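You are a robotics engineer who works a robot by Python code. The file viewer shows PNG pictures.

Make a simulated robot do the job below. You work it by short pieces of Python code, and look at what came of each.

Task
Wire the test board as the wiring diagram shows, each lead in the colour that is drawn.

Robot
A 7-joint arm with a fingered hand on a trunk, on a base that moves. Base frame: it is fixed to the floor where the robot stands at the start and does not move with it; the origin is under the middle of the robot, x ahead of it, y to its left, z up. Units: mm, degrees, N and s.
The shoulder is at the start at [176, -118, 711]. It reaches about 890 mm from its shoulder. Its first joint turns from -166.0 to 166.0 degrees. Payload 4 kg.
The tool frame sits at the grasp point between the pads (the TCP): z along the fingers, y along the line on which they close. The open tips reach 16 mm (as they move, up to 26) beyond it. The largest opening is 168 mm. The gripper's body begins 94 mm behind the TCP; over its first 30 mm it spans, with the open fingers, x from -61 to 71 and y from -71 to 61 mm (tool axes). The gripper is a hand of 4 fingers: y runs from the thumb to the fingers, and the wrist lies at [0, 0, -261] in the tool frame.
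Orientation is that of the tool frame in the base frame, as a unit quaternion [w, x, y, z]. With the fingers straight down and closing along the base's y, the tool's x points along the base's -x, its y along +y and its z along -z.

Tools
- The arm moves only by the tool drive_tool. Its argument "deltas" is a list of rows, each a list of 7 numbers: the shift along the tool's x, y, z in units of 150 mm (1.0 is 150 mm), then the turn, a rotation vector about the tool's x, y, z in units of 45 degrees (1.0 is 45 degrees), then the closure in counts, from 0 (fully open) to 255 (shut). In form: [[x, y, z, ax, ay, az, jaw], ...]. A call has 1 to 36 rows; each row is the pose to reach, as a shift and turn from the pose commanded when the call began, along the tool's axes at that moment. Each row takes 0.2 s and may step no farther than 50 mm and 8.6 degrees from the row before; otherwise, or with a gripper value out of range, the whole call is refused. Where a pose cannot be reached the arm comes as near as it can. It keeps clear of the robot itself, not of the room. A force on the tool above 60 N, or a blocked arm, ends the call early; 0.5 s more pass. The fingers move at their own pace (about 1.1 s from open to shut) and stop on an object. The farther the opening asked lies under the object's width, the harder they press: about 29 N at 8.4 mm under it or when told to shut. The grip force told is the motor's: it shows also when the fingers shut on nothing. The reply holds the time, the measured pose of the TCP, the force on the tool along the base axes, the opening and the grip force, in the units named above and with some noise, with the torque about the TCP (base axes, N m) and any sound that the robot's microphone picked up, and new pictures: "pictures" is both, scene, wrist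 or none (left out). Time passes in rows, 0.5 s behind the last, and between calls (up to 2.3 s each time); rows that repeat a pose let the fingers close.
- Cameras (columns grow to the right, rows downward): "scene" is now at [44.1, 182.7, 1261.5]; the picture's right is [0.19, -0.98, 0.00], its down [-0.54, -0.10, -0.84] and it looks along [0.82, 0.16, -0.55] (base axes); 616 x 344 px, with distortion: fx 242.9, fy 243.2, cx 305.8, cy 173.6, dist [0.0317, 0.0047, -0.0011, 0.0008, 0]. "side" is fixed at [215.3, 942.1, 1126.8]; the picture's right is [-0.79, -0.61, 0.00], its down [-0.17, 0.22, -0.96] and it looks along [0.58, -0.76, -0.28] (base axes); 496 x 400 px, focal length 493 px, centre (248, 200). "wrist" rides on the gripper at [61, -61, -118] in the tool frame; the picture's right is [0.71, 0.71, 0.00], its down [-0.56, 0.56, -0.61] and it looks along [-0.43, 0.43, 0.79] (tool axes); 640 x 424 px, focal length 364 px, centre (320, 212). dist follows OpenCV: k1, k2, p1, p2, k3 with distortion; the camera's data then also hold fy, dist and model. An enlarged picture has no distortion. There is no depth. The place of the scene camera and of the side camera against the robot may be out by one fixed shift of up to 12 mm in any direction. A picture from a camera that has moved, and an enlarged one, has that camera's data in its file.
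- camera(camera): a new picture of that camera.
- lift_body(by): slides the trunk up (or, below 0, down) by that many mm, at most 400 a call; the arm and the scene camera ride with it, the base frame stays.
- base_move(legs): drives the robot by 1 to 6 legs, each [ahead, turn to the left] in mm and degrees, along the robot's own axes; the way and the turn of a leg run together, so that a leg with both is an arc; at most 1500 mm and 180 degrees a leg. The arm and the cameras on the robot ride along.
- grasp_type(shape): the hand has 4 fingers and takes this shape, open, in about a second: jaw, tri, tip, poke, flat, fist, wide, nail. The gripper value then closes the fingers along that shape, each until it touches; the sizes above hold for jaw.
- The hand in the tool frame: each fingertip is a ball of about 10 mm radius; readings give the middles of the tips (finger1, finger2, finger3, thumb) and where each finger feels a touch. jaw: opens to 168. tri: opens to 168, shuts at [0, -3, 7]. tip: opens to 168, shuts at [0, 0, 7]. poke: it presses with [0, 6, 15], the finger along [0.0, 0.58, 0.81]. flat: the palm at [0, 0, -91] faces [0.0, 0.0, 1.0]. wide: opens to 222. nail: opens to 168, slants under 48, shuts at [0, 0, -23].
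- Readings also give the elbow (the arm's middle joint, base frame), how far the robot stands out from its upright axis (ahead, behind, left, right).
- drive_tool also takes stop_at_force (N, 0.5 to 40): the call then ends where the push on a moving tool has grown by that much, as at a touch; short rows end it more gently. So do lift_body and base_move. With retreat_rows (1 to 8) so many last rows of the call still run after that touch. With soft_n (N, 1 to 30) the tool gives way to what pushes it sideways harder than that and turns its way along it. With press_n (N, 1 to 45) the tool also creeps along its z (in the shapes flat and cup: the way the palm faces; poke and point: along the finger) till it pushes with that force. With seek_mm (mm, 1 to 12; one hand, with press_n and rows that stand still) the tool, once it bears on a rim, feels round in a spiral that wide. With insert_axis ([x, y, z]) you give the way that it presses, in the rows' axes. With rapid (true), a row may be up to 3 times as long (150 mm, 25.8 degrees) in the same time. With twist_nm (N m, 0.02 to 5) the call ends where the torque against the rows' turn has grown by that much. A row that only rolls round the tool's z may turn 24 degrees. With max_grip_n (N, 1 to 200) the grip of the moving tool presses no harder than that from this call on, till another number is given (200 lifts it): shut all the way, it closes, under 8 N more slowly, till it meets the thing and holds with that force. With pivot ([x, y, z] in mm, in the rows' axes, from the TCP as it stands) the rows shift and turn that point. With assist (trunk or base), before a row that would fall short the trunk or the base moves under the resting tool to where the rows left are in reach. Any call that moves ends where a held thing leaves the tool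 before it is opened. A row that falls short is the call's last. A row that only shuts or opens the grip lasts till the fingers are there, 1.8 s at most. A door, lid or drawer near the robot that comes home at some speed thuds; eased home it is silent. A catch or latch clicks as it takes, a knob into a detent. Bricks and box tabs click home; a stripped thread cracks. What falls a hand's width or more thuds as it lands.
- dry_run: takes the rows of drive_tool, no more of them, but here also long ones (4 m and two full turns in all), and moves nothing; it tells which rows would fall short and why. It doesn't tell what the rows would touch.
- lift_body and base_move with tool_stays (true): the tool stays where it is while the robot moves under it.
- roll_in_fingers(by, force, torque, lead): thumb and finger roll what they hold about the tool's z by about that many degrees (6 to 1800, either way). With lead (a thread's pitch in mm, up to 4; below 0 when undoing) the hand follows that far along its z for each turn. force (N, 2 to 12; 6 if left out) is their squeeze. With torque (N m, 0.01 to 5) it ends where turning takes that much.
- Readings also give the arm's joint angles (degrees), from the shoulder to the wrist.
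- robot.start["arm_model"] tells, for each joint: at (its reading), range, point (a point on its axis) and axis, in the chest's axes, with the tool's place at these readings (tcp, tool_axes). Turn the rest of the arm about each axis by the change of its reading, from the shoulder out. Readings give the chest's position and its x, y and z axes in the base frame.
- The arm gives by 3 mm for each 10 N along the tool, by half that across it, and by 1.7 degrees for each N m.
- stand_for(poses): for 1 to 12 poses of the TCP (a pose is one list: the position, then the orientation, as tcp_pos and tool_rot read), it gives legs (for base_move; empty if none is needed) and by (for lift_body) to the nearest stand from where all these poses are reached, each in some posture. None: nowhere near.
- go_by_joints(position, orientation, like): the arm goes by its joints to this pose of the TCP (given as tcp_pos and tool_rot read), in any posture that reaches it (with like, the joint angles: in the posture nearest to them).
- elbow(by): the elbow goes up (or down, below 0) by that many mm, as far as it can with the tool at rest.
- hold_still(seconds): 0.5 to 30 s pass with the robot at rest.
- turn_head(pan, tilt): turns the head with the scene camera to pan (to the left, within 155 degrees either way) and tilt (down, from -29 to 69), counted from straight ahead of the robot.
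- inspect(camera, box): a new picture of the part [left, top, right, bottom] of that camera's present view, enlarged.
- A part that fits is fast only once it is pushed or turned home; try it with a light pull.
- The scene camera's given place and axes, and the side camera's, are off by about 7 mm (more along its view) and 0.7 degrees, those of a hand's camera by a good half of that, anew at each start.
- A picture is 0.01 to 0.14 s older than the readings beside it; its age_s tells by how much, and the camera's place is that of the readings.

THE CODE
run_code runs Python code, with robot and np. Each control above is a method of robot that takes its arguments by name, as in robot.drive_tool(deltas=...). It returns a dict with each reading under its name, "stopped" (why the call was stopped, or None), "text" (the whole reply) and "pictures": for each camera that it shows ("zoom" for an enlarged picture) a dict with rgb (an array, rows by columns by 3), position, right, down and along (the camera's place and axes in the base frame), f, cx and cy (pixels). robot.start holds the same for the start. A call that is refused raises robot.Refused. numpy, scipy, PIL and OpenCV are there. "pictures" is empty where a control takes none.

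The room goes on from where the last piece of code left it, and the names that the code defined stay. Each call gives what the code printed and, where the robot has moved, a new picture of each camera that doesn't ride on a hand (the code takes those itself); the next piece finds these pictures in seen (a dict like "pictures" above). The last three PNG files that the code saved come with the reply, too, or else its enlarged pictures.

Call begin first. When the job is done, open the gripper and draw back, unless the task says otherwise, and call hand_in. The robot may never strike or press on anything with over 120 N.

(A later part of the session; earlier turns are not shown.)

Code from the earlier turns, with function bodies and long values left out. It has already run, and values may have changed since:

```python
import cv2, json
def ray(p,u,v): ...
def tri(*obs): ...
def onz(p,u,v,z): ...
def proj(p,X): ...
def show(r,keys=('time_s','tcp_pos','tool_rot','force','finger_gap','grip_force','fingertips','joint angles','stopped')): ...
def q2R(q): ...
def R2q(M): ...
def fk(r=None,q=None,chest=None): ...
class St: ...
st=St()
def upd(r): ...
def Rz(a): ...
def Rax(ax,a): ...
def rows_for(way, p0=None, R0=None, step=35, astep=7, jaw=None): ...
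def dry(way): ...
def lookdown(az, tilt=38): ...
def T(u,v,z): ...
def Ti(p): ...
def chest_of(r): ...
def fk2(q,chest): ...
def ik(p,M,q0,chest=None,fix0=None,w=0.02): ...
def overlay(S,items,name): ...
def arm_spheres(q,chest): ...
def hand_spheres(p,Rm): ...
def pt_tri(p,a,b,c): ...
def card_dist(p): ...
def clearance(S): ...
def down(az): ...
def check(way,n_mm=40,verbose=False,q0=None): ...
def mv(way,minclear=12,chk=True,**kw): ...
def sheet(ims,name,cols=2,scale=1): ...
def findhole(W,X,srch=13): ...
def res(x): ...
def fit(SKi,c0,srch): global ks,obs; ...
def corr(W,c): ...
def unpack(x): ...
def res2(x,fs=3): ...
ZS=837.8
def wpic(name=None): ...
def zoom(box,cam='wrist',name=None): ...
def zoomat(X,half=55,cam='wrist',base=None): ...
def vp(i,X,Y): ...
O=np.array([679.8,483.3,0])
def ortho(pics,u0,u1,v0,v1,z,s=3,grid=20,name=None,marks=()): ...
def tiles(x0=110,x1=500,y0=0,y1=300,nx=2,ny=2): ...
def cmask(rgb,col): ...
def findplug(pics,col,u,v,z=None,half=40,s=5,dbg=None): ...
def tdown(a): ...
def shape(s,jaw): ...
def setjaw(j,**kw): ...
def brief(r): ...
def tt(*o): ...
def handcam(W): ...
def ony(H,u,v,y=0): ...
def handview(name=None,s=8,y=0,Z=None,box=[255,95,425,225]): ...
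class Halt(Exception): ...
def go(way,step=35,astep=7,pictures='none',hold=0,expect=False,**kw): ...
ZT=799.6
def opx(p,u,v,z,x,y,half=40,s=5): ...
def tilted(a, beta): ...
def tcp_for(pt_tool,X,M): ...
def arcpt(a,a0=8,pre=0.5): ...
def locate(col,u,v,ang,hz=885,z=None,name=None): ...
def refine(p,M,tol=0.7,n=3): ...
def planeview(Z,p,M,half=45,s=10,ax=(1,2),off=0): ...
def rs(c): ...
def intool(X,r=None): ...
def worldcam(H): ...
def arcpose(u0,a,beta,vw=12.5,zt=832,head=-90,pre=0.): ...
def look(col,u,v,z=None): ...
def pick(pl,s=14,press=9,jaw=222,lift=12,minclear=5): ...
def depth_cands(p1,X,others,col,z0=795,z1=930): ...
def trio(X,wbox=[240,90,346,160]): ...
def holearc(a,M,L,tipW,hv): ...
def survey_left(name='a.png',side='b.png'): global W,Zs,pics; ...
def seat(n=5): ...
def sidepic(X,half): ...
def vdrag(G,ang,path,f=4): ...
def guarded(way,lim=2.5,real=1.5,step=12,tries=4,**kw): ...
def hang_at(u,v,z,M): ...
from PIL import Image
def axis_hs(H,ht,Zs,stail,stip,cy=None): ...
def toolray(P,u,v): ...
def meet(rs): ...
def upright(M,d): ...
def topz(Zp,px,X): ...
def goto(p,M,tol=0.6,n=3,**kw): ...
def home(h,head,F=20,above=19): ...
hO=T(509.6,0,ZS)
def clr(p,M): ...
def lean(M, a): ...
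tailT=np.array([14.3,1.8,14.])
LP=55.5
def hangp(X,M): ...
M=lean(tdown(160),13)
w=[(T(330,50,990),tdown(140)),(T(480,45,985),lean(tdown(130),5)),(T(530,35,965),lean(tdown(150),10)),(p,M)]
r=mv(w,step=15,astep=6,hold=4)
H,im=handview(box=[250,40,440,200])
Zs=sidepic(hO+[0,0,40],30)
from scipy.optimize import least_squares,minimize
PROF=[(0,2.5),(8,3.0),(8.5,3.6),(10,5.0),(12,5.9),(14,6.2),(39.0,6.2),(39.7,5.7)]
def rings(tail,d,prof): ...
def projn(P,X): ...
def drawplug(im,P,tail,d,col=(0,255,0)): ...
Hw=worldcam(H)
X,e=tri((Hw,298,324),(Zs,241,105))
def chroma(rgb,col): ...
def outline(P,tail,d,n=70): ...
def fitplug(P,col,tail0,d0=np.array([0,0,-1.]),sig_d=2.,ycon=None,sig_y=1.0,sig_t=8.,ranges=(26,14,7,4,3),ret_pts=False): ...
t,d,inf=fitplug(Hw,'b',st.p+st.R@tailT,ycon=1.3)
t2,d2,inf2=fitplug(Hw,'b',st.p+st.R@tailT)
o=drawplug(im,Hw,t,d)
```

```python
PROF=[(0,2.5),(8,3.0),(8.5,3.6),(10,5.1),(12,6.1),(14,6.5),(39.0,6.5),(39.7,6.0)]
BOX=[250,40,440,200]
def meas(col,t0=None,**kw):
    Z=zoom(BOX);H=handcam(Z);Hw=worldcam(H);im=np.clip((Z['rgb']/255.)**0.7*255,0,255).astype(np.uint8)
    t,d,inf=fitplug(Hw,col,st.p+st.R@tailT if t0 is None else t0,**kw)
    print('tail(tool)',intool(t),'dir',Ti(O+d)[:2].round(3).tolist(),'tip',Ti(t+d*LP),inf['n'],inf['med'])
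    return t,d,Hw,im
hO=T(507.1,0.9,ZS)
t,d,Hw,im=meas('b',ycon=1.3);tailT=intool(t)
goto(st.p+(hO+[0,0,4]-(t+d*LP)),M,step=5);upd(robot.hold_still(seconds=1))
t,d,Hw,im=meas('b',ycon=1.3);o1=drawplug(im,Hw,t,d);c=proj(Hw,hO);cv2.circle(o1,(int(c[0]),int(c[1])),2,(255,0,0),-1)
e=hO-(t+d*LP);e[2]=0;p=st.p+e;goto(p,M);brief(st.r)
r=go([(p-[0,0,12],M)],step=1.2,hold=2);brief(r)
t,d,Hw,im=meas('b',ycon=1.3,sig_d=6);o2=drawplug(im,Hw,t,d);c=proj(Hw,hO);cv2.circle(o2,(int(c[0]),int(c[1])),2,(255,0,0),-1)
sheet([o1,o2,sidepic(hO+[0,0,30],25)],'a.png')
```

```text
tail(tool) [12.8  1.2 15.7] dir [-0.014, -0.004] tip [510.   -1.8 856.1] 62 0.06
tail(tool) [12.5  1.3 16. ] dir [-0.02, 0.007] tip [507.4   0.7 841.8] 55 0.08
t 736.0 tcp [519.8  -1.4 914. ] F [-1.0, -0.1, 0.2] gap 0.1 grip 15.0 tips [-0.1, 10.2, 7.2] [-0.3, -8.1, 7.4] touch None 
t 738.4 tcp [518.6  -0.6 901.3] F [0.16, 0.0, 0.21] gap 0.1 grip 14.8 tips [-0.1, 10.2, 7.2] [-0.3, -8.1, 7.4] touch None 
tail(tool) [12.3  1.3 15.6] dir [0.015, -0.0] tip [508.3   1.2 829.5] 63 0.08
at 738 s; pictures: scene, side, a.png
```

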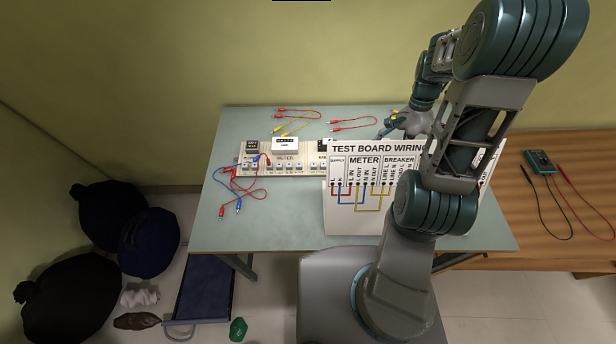

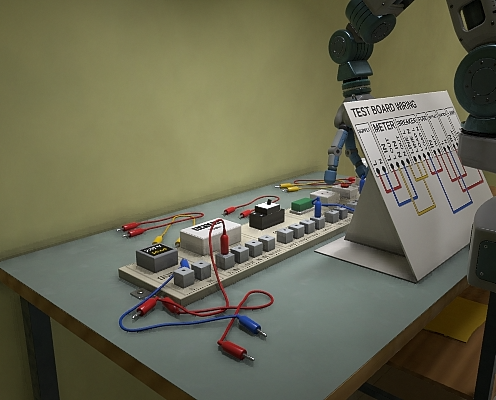

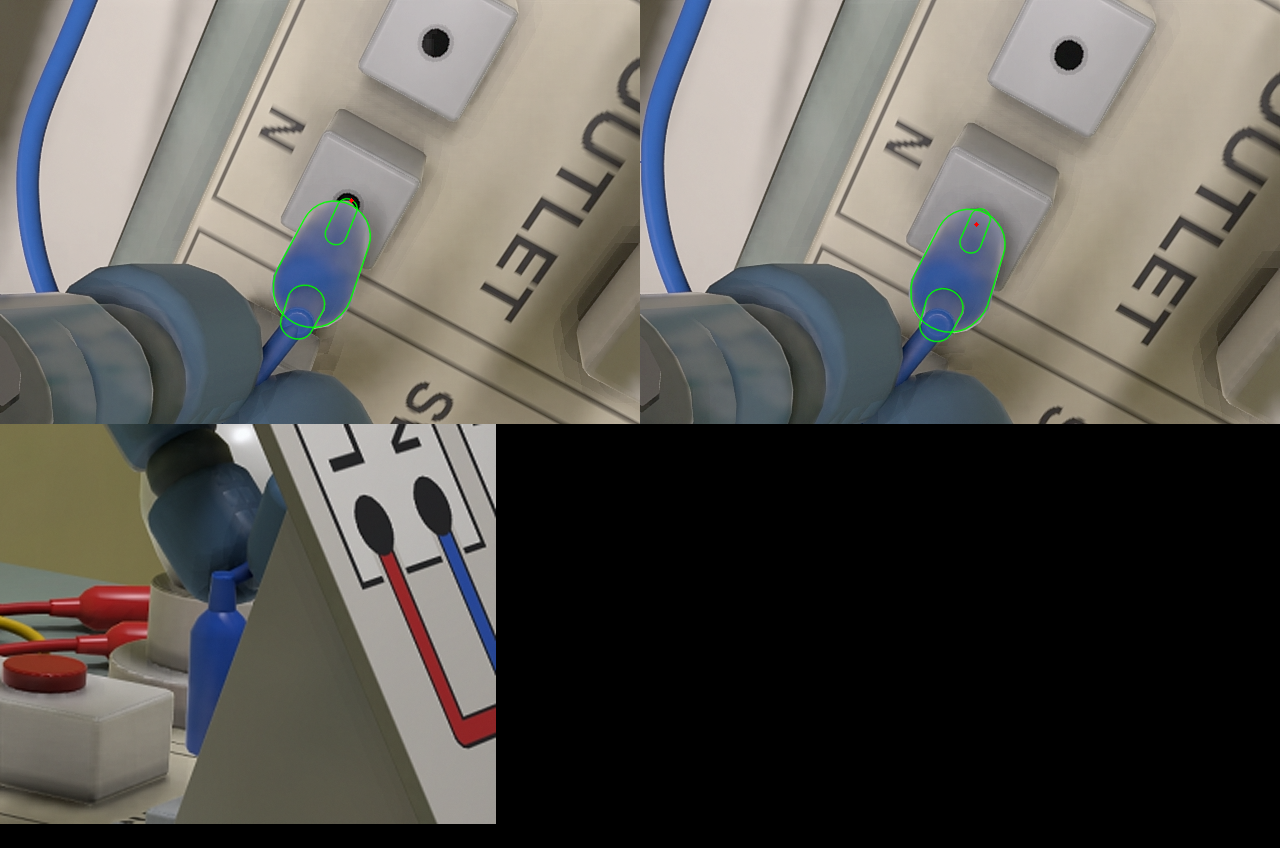

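```python
Zs=sidepic(hO+[0,0,30],25)
X,e=tri((Hw,298,324),(Zs,221,149));print(intool(X),Ti(X),e,topz(Zs,(221,149),hO))
t,d,_,_=meas('b',sig_d=6)
print(proj(Zs,T(472.7,0.7,ZS)),proj(Zs,hO))
```

```text
[14.1 -1.8 10. ] [504.7   0.2 890.9] [1.0, 1.0] 890.5081382739666
tail(tool) [11.9  1.9 16.6] dir [0.009, -0.004] tip [508.6   1.1 828.3] 61 0.1
[122.4 415.4] [202.6 382.9]
at 738 s; pictures: 882_zoom.png, 883_zoom.png
```

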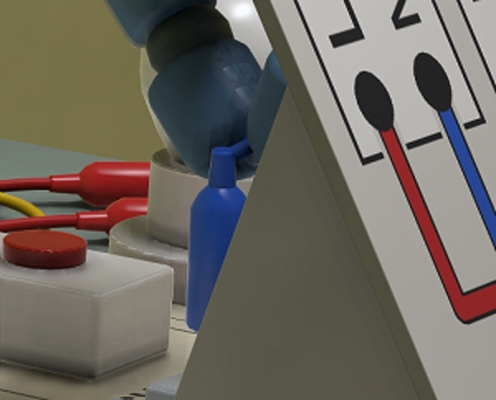

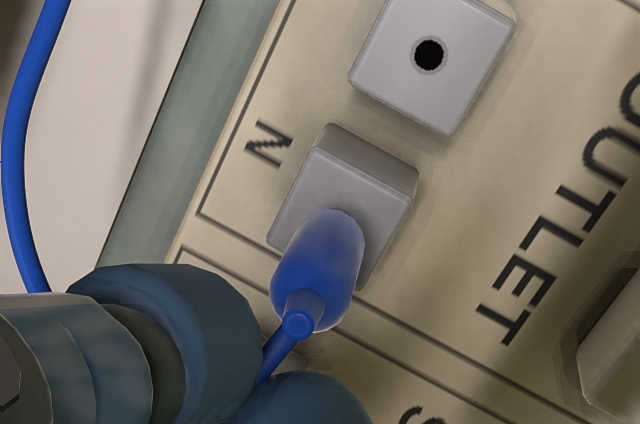

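```python
ims=[];p=st.p.copy()
for dz in(7,14,20):
    r=go([(p-[0,0,dz],M)],step=1.5,hold=3,stop_at_force=8,expect=True);brief(r)
    ims+= [zoom([250,80,400,200]),sidepic(hO+[0,0,35],20)]
    if r['stopped']: break
sheet(ims[0::2]+ims[1::2],'a.png',cols=len(ims)//2,scale=0.7);Zs=ims[-1]
```

```text
t 740.2 tcp [517.6  -0.6 894.6] F [-0.16, 0.22, 0.62] gap 0.1 grip 14.9 tips [-0.1, 10.2, 7.2] [-0.3, -8.1, 7.4] touch None 
t 742.0 tcp [519.6  -0.7 887.6] F [0.24, -0.07, 1.28] gap 0.1 grip 6.2 tips [0.4, 9.9, 9.2] [-0.3, -8.1, 7.4] touch [None, None, None, [5.7, -1.0, 8.8]] 
t 743.8 tcp [518.8  -0.5 882.3] F [-0.24, -0.1, 3.08] gap 0.1 grip 14.9 tips [-0.6, 10.4, 8.1] [-0.3, -8.1, 7.4] touch [None, [5.0, 3.2, 9.2], None, [4.5, -2.3, 8.7]]
at 744 s; pictures: scene, side, a.png
```

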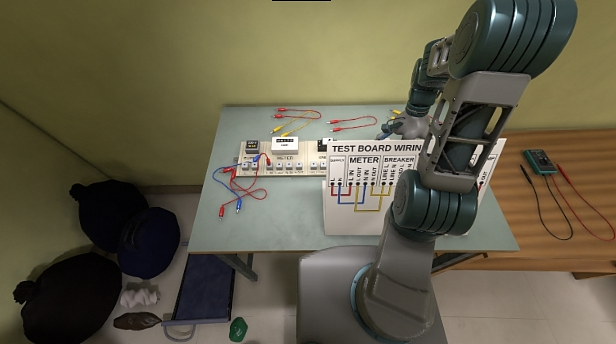

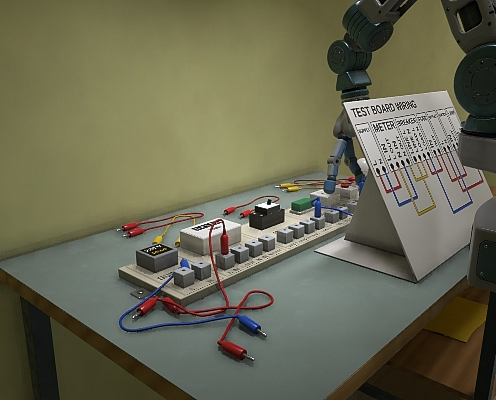

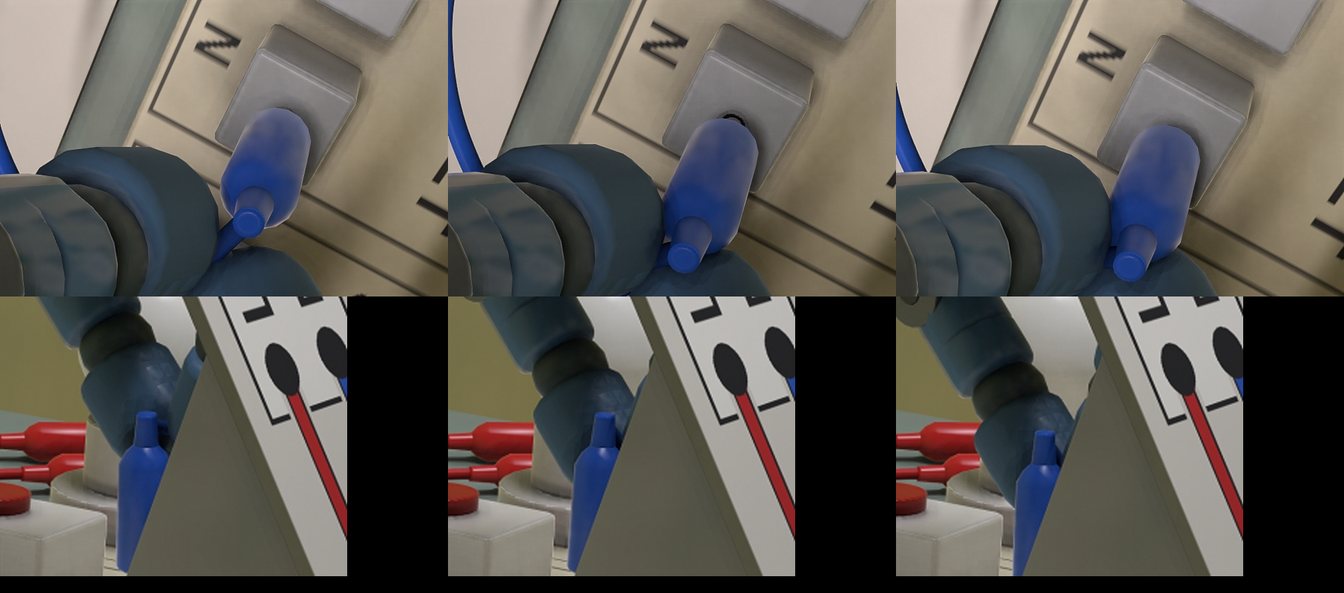

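```python
r=go([(st.p+[0,0,3],None)],hold=1);r=setjaw(215,max_grip_n=200,n=2)
M=tdown(160);p=tcp_for([0,0.5,6],hO+[0,0,8+18],M)
r=mv([(p+[0,0,6],M),(p,M)],step=5,astep=4,hold=1,minclear=5);goto(p,M);brief(st.r)
BOX2=[235,110,405,260]
def meas2(col,t0,box=BOX2,**kw):
    Z=zoom(box);H=handcam(Z);Hw=worldcam(H);im=np.clip((Z['rgb']/255.)**0.7*255,0,255).astype(np.uint8)
    t,d,inf=fitplug(Hw,col,t0,**kw);q=t+d*((st.p[2]-6-t[2])/d[2])
    print('tail',Ti(t),'dir',Ti(O+d)[:2].round(3).tolist(),'axis at pinch (tool)',intool(q),inf['n'],inf['med'])
    return t,d,q,Hw,im
t,d,q,Hw,im=meas2('b',hO+[0,0,39.7+8],sig_t=3)
sheet([drawplug(im,Hw,t,d),sidepic(hO+[0,0,30],25)],'a.png')
```

```text
clearance now (24, 'outer-fin')
t 749.4 tcp [504.9   1.9 870.4] F [-0.4, -0.2, -0.5] gap 27.3 grip 0.0 tips [-0.1, 22.6, 6.5] [0.6, -22.8, 6.2] touch None 
tail [506.2   2.  887. ] dir [-0.035, -0.015] axis at pinch (tool) [-0.7 -0.   6. ] 59 0.13
at 749 s; pictures: scene, side, a.png
```

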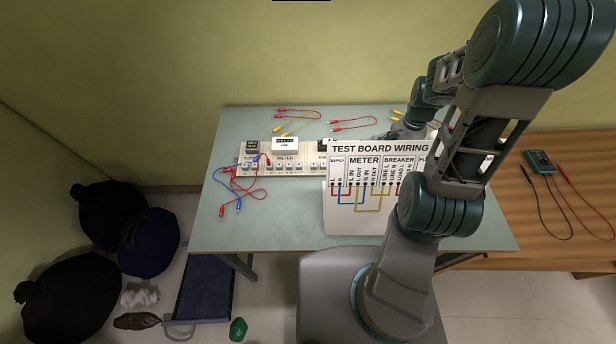

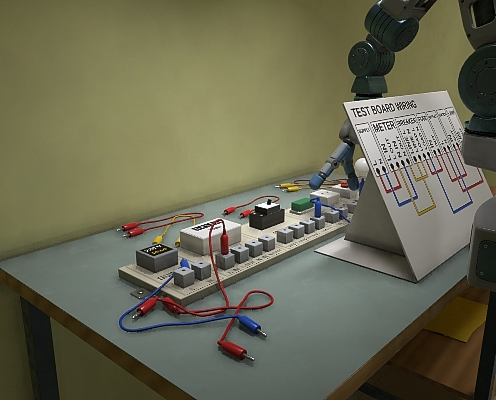

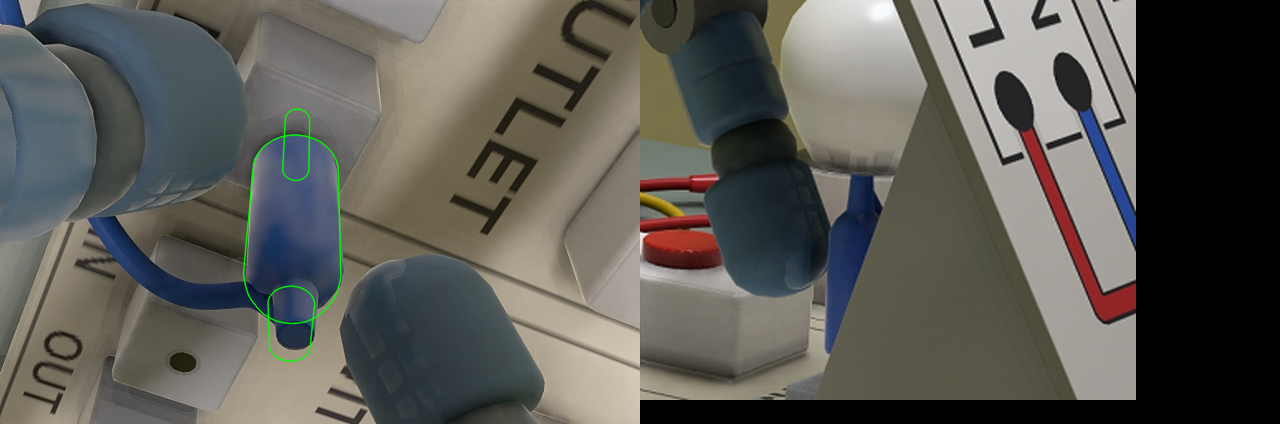

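```python
def push_home(M,F=18,depth=16,up=55):
    p0=st.p.copy()
    setjaw(255,max_grip_n=6,n=4);setjaw(255,max_grip_n=26,n=3);seat(1);z0=st.p[2]
    r=go([(st.p-[0,0,depth],M)],step=0.9,stop_at_force=F,expect=True);brief(r);print('went',round(z0-st.p[2],1),'stopped' if r['stopped'] else 'NOT stopped')
    go([(st.p+[0,0,1.5],M)],hold=1);setjaw(215,max_grip_n=200,n=2)
push_home(M)
r=mv([(st.p+[0,0,25],M),(T(505,15,925),lean(M,8))],step=8,hold=1,minclear=5)
Zs=sidepic(hO+[0,0,25],22);H,im=handview(box=[230,40,420,230]);sheet([Zs,im,wpic()],'a.png');print(proj(Zs,hO+[0,0,39.7]))
```

```text
contact [0.4 1.  5.7] tips [0.  0.5 5.3] rel [0.4 0.5 0.3] grip 26.2 F [-0.31, -0.07, -0.23]
t 757.5 tcp [506.2   0.2 860.5] F [0.0, 2.3, 14.1] gap 10.2 grip 26.5 tips [0.2, 11.9, 5.8] [0.6, -11.9, 4.8] touch [None, [-0.7, 5.9, 5.4], None, [-0.7, -5.9, 5.2]] 
went 9.1 NOT stopped
[212.6 182. ]
at 763 s; pictures: scene, side, a.png
```

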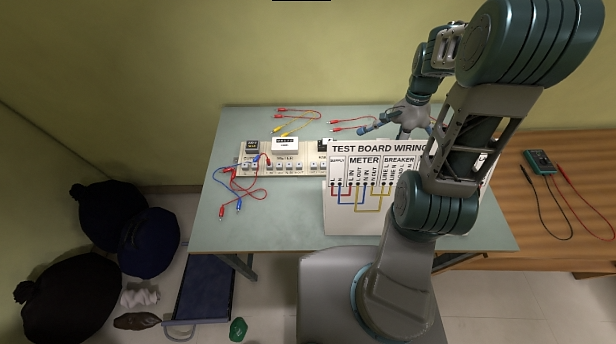

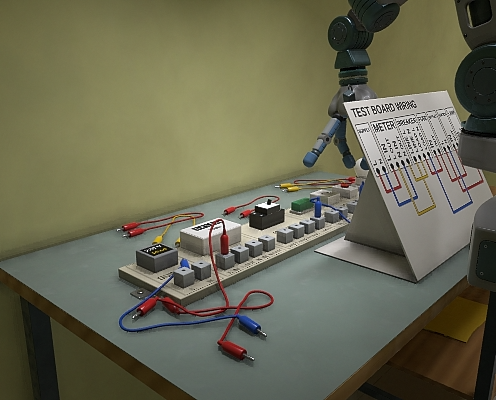

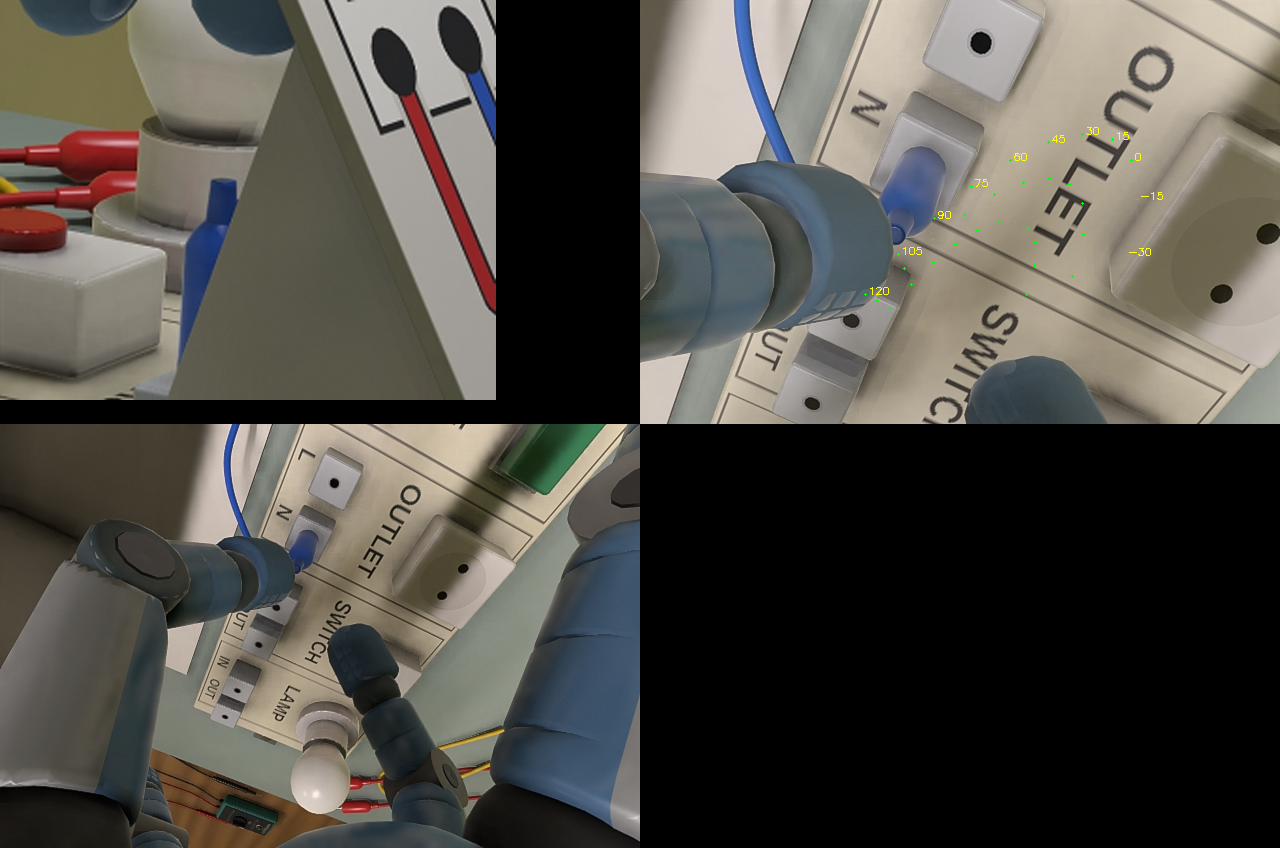

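```python
w=[(T(500,45,975),tdown(160),150),(T(200,45,1000),tdown(170),100),(T(80,-20,1010),tdown(215),0)]
print(check(w));mv(w)
survey_left()
```

```text
{'clear': (46, 'cam-card'), 'err': np.float64(0.0), 'lim': 26, 'q': [-15.0, -34.0, 9.0, 105.0, 0.0, 66.0, 13.0]}
at 768 s; pictures: scene, side, b.png, a.png
```

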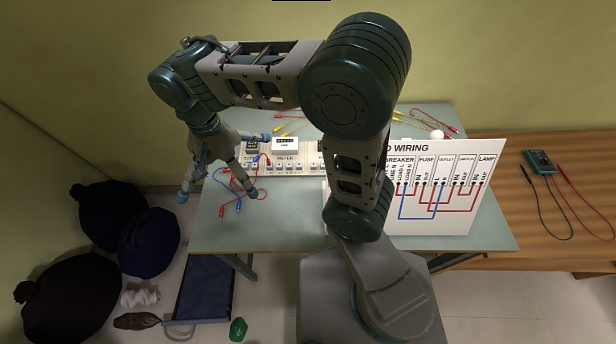

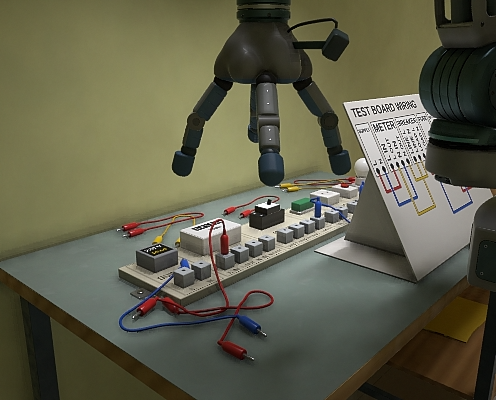

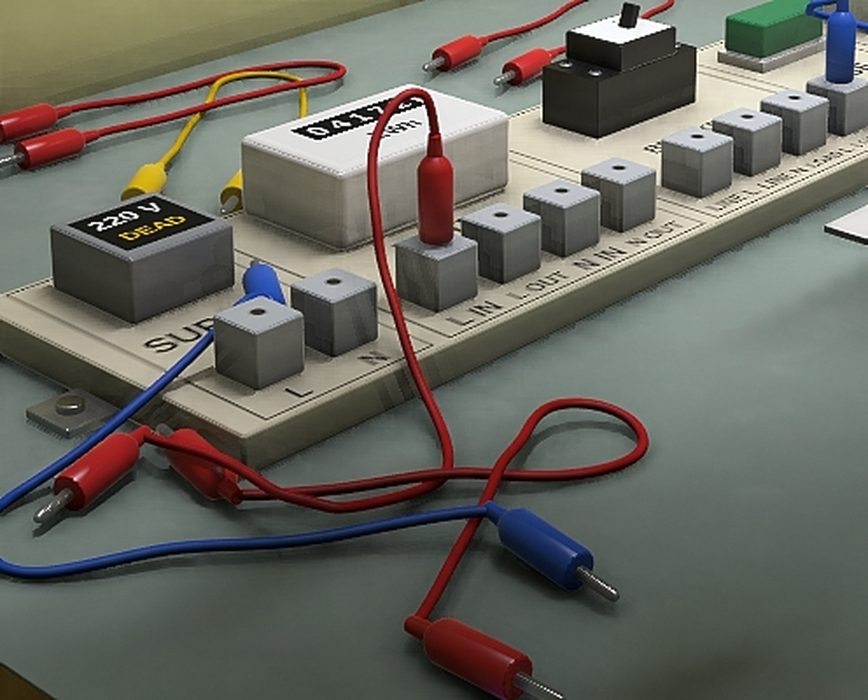

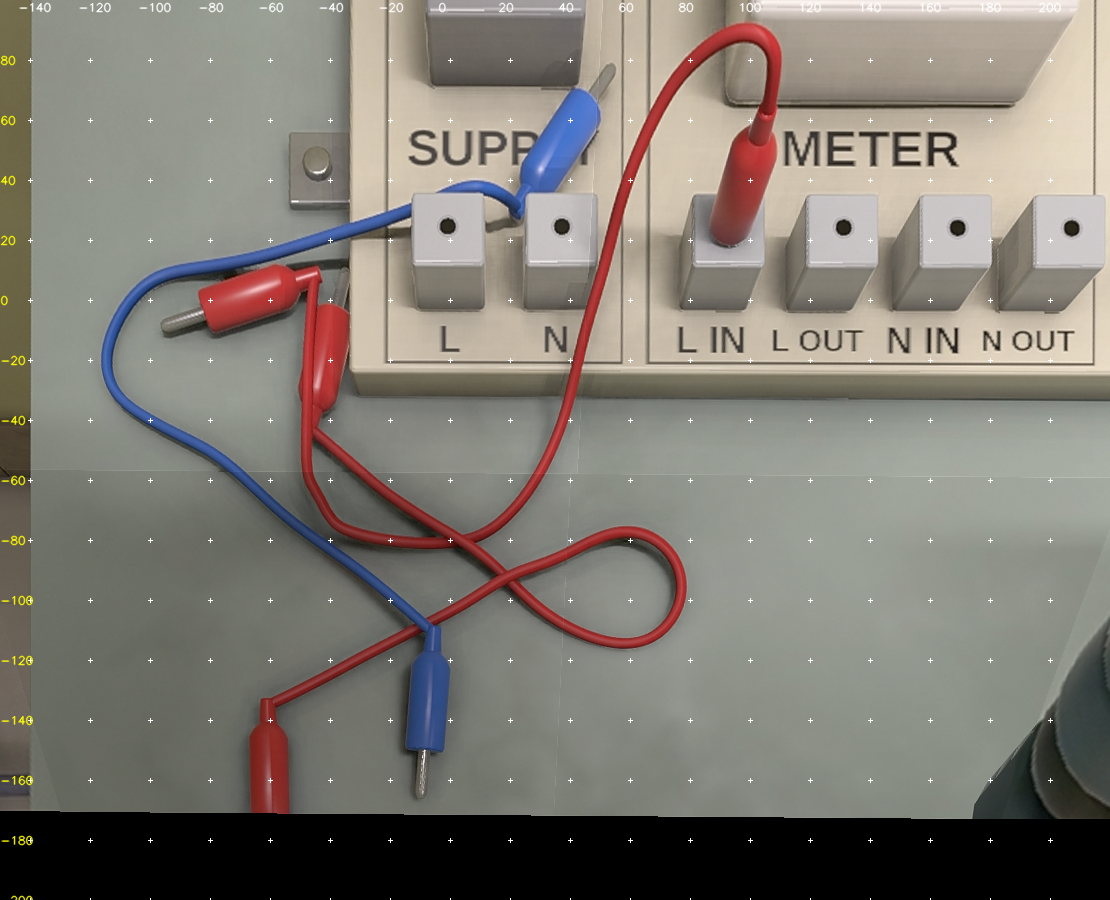

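```python
def over(G,head,z=880,jaw=150):
    M=tdown(head);mv([(T(*G,max(z,min(st.p[2],950))),M,jaw),(T(*G,z),M,jaw)],hold=2,max_grip_n=200,minclear=5)
def near(G,half=40,z=805,name='a.png',marks=()):
    W=wpic();Zp=zoomat(T(*G,z),90,base=W);ortho([W,Zp],G[0]-half,G[0]+half,G[1]-half,G[1]+half,z,s=8,grid=10,name=name,marks=marks);return W,Zp
def cordpinch(G,head,zs=ZT,press=5,lift=20,jaw=228,grip=5):
    M=tdown(head);z1=zs+29
    if st.p[2]>z1+35: mv([(T(*G,z1+32),M,jaw)],hold=1,max_grip_n=200,minclear=5)
    guarded([(T(*G,z1),M,jaw)],step=6,minclear=5,max_grip_n=200);refine(T(*G,z1),M,0.9,2)
    r=go([(T(*G,zs+11),M)],step=3,stop_at_force=2.5,expect=True);brief(r)
    r=setjaw(jaw,press_n=press,n=4)
    r=setjaw(255,press_n=press,max_grip_n=grip,n=7);brief(r)
    r=go([(st.p+[0,0,lift],None)],step=5,hold=1);brief(r)
def hs(name='a.png',half=35,dz=-20):
    H,im=handview(box=[230,70,430,250]);Zs=sidepic(st.p+[0,0,dz],half);sheet([im,Zs],name);return H,Zs
G=np.array([-49,-130.]);over(G,205);W,Zp=near(G,marks=[G])
```

```text
at 770 s; pictures: scene, side, a.png
```

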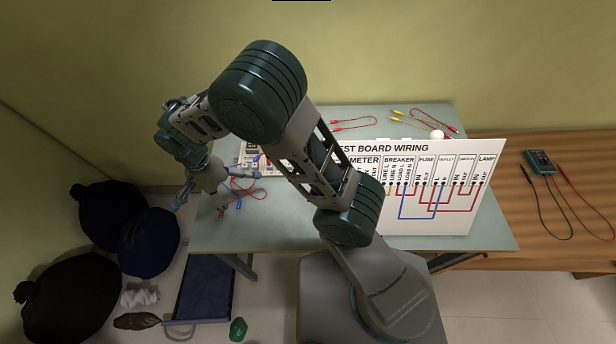

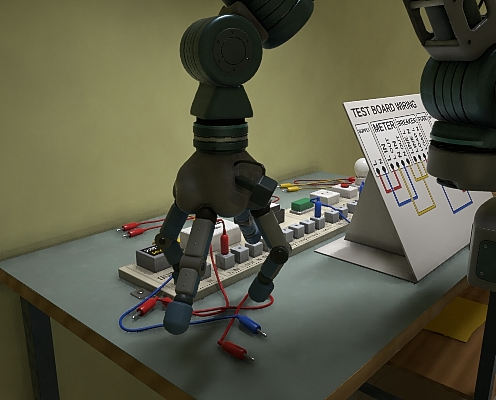

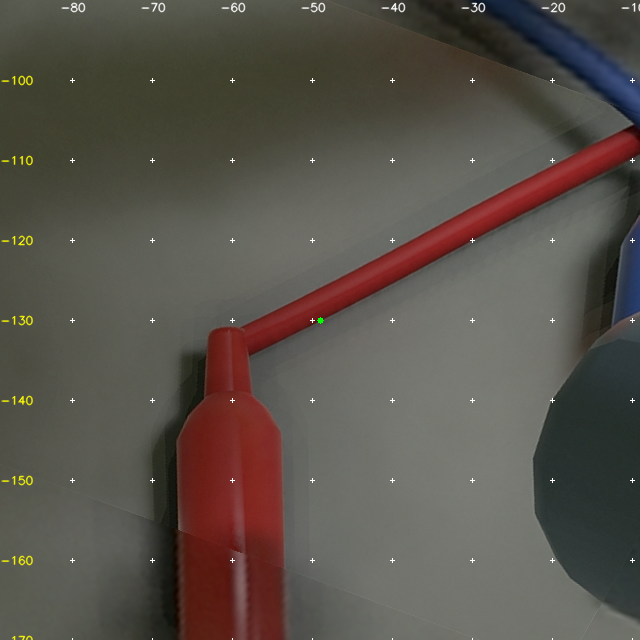

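```python
G=np.array([-48.1,-127.4]);cordpinch(G,207);H,Zs=hs()
```

```text
t 775.6 tcp [ -47.9 -127.9  817.9] F [-0.3, -0.2, 0.8] gap 18.3 grip 0.1 tips [-0.7, 17.1, 6.0] [-0.2, -17.8, 6.6] touch [None, None, None, [2.3, -18.4, 17.9]] 
t 778.4 tcp [ -47.3 -127.2  820.4] F [-0.54, -0.46, 6.5] gap 0.0 grip 5.5 tips [-0.7, 7.7, 9.8] [-0.3, -6.0, 9.0] touch None 
t 779.8 tcp [ -48.2 -126.5  837.3] F [-0.4, -0.6, -0.3] gap 0.0 grip 5.0 tips [-0.5, 8.7, 9.5] [-0.3, -6.0, 9.0] touch None
at 780 s; pictures: scene, side, a.png
```

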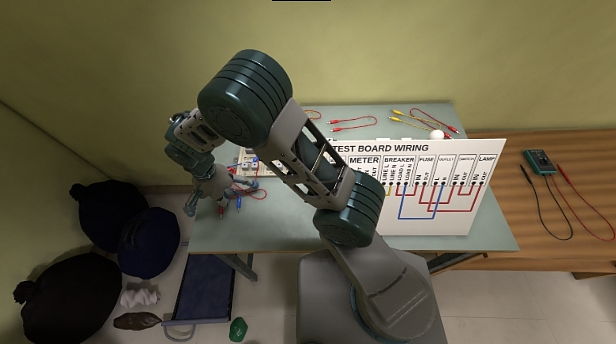

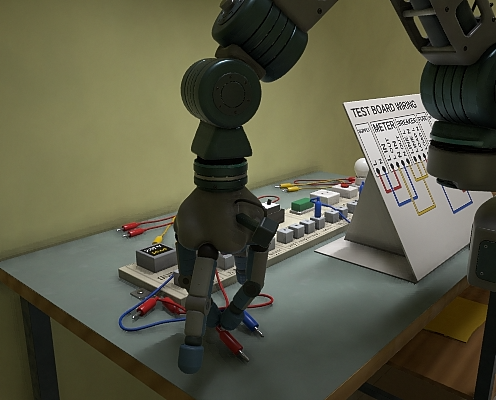

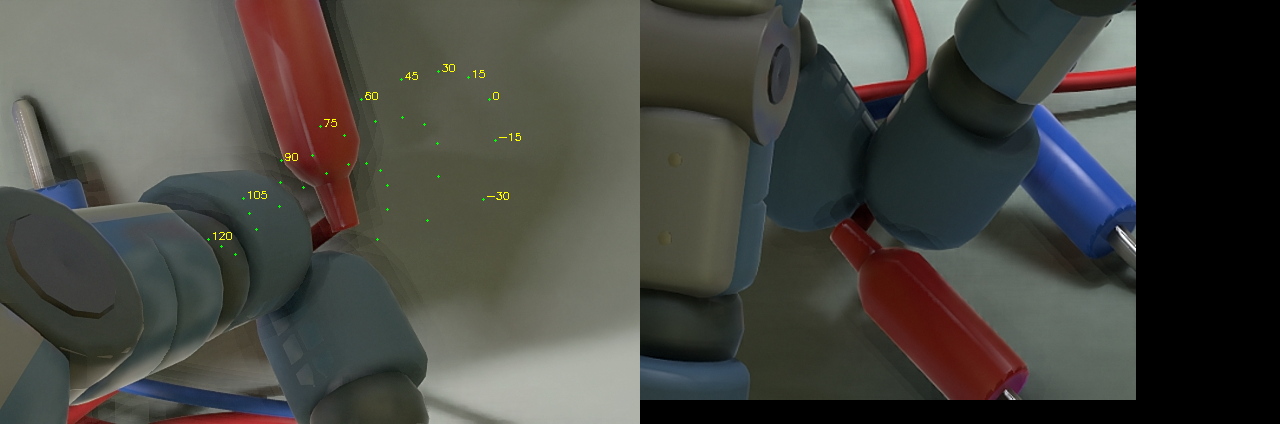

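```python
setjaw(255,max_grip_n=15,n=2);M=tdown(207)
r=mv([(T(-45,-135,900),M),(T(-10,-150,1000),M)],step=10,hold=1);brief(r)
Z1=sidepic(T(0,-80,880),95)
r=mv([(T(20,-130,1090),M)],step=10,hold=1);brief(r)
Z2=sidepic(T(0,-80,920),130);sheet([Z1,Z2],'a.png',scale=1.3)
```

```text
t 784.9 tcp [  -9.5 -149.8 1000.5] F [0.3, 0.2, -0.1] gap 0.0 grip 14.9 tips [0.6, 6.8, 7.5] [0.2, -5.5, 7.4] touch None 
t 788.2 tcp [  20.7 -130.6 1089. ] F [-0.3, 0.1, 0.2] gap 0.0 grip 15.2 tips [0.6, 6.8, 7.5] [0.2, -5.5, 7.4] touch None
at 789 s; pictures: scene, side, a.png
```

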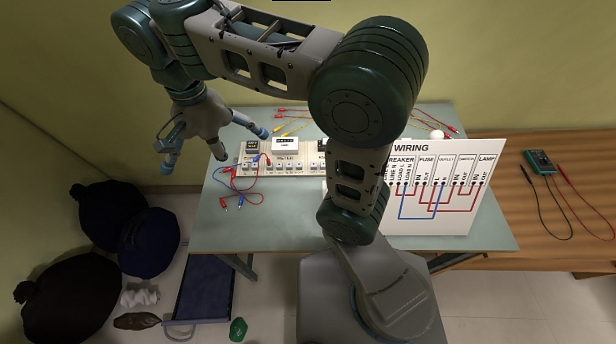

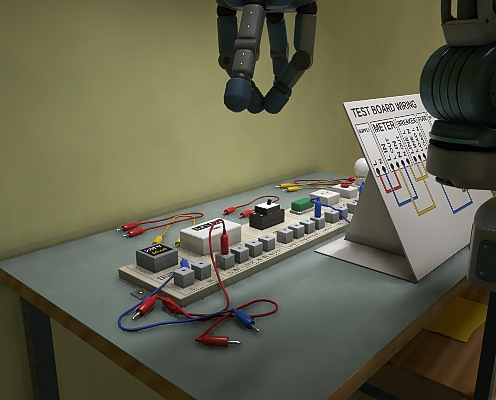

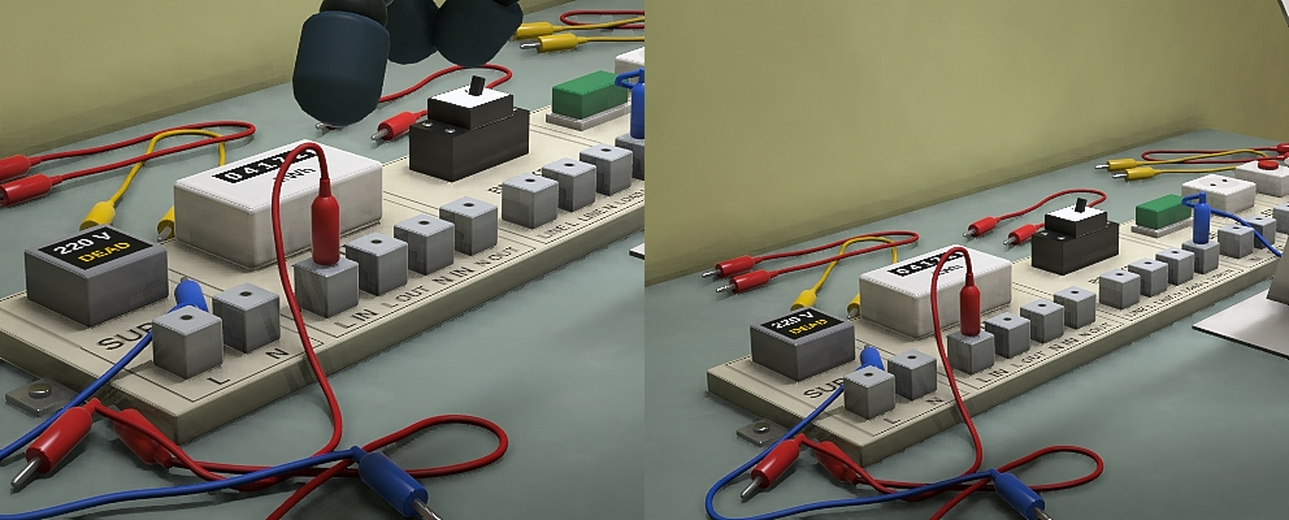

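```python
r=mv([(T(20,-150,1010),tdown(225),0)],hold=2,max_grip_n=200)
Zs=sidepic(T(0,-70,810),80);Image.fromarray(Zs['rgb']).resize((868,700),Image.LANCZOS).save('b.png')
pics=tiles(y1=280);W=pics[0];ortho(pics,-150,150,-210,70,806,s=3.4,name='a.png')
```

```text
at 792 s; pictures: scene, side, b.png, a.png
```

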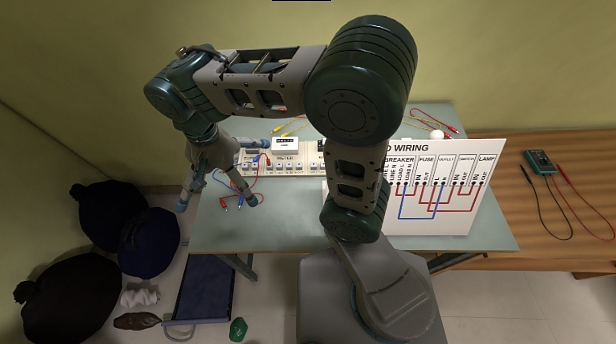

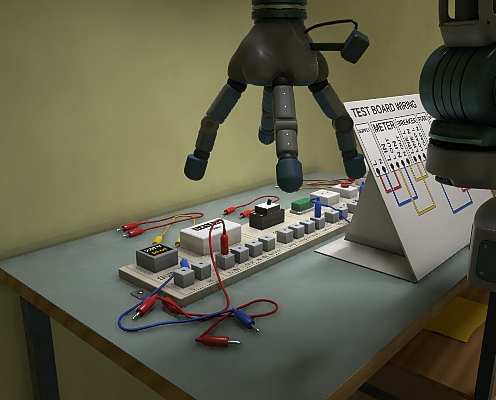

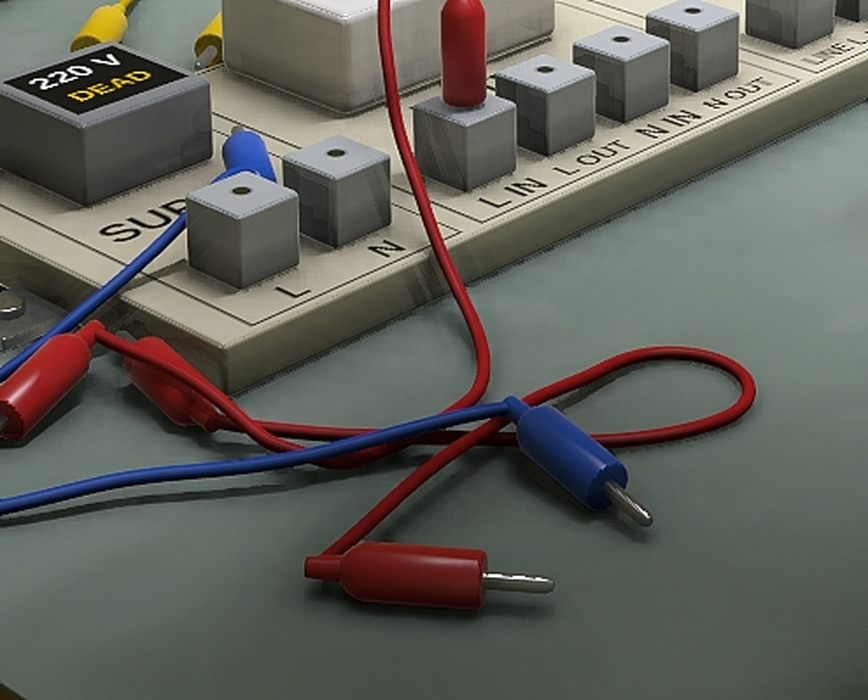

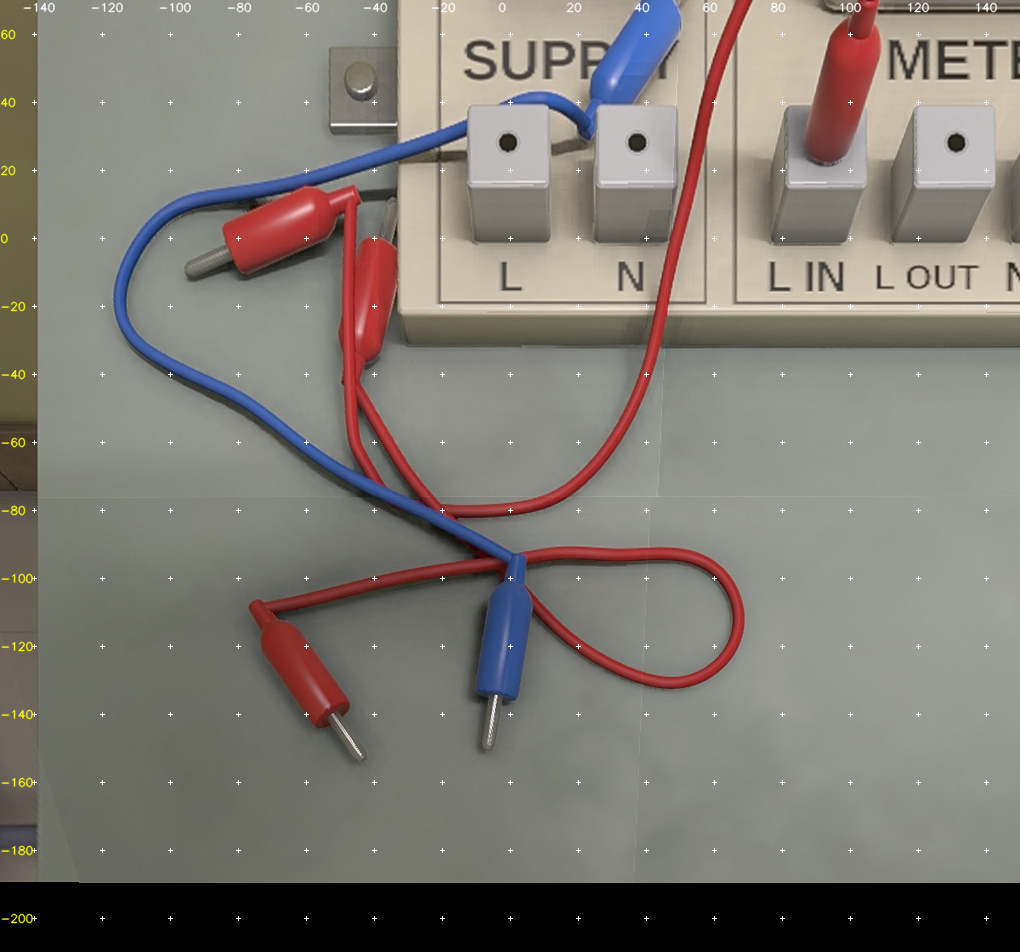

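```python
Z2=sidepic(T(-20,-90,810),35)
for g in [(2,-95),(-5,-91),(-10,-88),(-20,-82.5),(-40,-72),(-60,-60),(-80,-47),(-100,-37),(-115,-18),(-100,7),(-70,16),(-45,24),(-25,30)]:
    print('b',g,depth_cands(W,T(*g,806),[Zs],'b',798,850))
for g in [(-47,8),(-47.5,0),(-47.5,-10),(-47,-50),(-60,-106.5),(-40,-101),(-20,-97.5),(20,-92.5),(50,-93),(67,-110),(50,-130),(20,-119),(0,-80),(20,-73),(35,-55)]:
    print('r',g,depth_cands(W,T(*g,806),[Zs],'r',798,835))
Image.fromarray(Z2['rgb']).resize((992,800),Image.LANCZOS).save('a.png')
```

```text
b (2, -95) [[2.2, -96.5, 809.5]]
b (-5, -91) [[-4.8, -92.5, 809.2]]
b (-10, -88) [[-9.8, -89.0, 808.2]]
b (-20, -82.5) [[-19.9, -82.9, 806.8]]
b (-40, -72) [[-40.8, -69.7, 801.5], [-40.3, -71.1, 804.2]]
b (-60, -60) [[-60.5, -58.9, 804.0]]
b (-80, -47) [[-80.5, -46.0, 804.2]]
b (-100, -37) [[-101.1, -35.1, 803.0]]
b (-115, -18) [[-98.4, -45.3, 846.2]]
b (-100, 7) []
b (-70, 16) []
b (-45, 24) [[-46.5, 30.5, 798.0], [-45.4, 25.8, 803.8]]
b (-25, 30) [[-25.0, 30.2, 805.8], [-23.9, 23.0, 814.5]]
r (-47, 8) [[-46.9, 7.6, 806.5]]
r (-47.5, 0) [[-46.2, -4.8, 812.5]]
r (-47.5, -10) [[-46.1, -14.9, 813.0]]
r (-47, -50) [[-46.5, -51.6, 808.8]]
r (-60, -106.5) [[-60.7, -105.3, 803.0]]
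r (-40, -101) [[-40.5, -99.8, 803.0]]
r (-20, -97.5) [[-20.1, -97.1, 805.0], [-17.7, -106.0, 826.0]]
r (20, -92.5) [[20.0, -91.2, 803.0]]
r (50, -93) [[50.6, -90.7, 800.8]]
r (67, -110) [[67.8, -108.0, 800.8]]
r (50, -130) [[50.7, -128.0, 799.8], [49.4, -131.7, 811.2]]
r (20, -119) [[20.1, -117.1, 800.8], [19.7, -126.6, 827.2]]
r (0, -80) [[-0.2, -78.6, 803.0], [0.9, -88.2, 823.0]]
r (20, -73) [[20.1, -70.7, 801.5]]
r (35, -55) [[35.2, -52.9, 802.2]]
at 792 s; pictures: a.png
```

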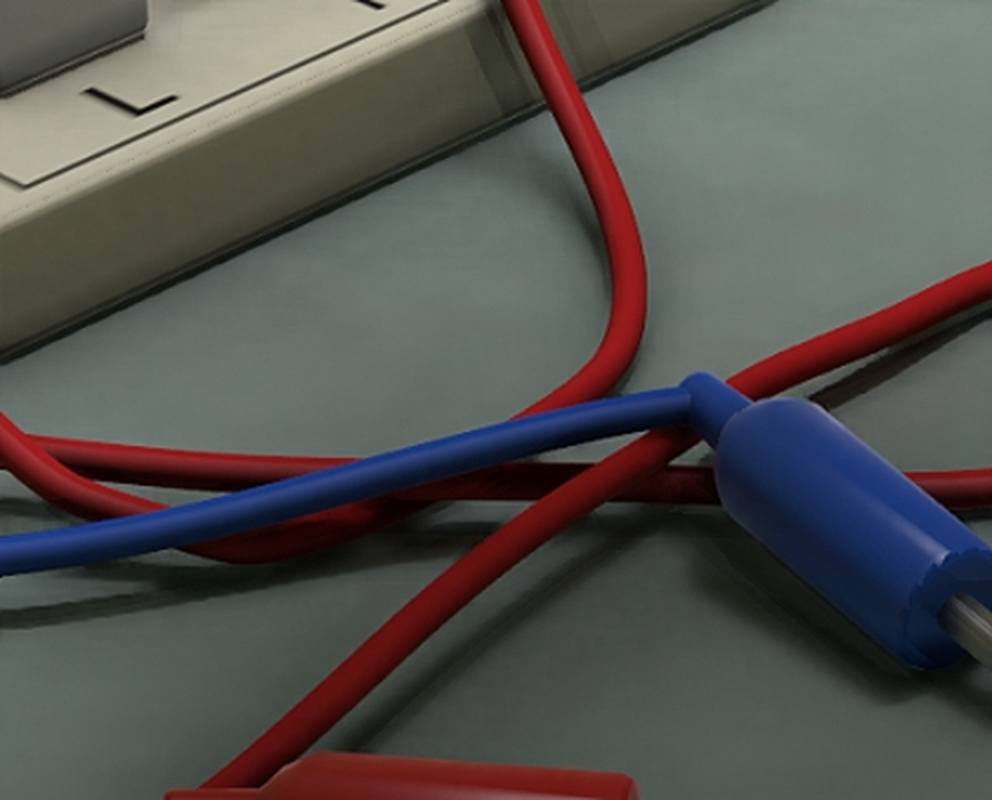

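```python
pl=locate('b',-2,-118,263,z=807.5,name='a.png')
pick(pl,s=13);seat(2)
H,Zs=hs('b.png',30,-10)
```

```text
F [  -2.7 -136.7] ang -97.6 w 12.0
t 800.3 tcp [  -0.8 -122.7  825.1] F [-0.59, -1.73, 6.51] gap 22.0 grip 0.1 tips [-0.4, 19.5, 5.4] [-1.0, -19.9, 7.1] touch [None, None, [-123.5, 1.5, -8.6], None] 
t 804.2 tcp [  -0.1 -120.8  835.6] F [2.1, -2.3, 2.2] gap 0.9 grip 5.0 tips [-0.4, 5.4, 4.1] [0.4, -4.9, 5.5] touch [None, None, [-115.1, 4.1, -0.1], None] 
no touch [None, None, [-113.5, 4.4, 0.2], None]
at 805 s; pictures: scene, side, a.png, b.png
```

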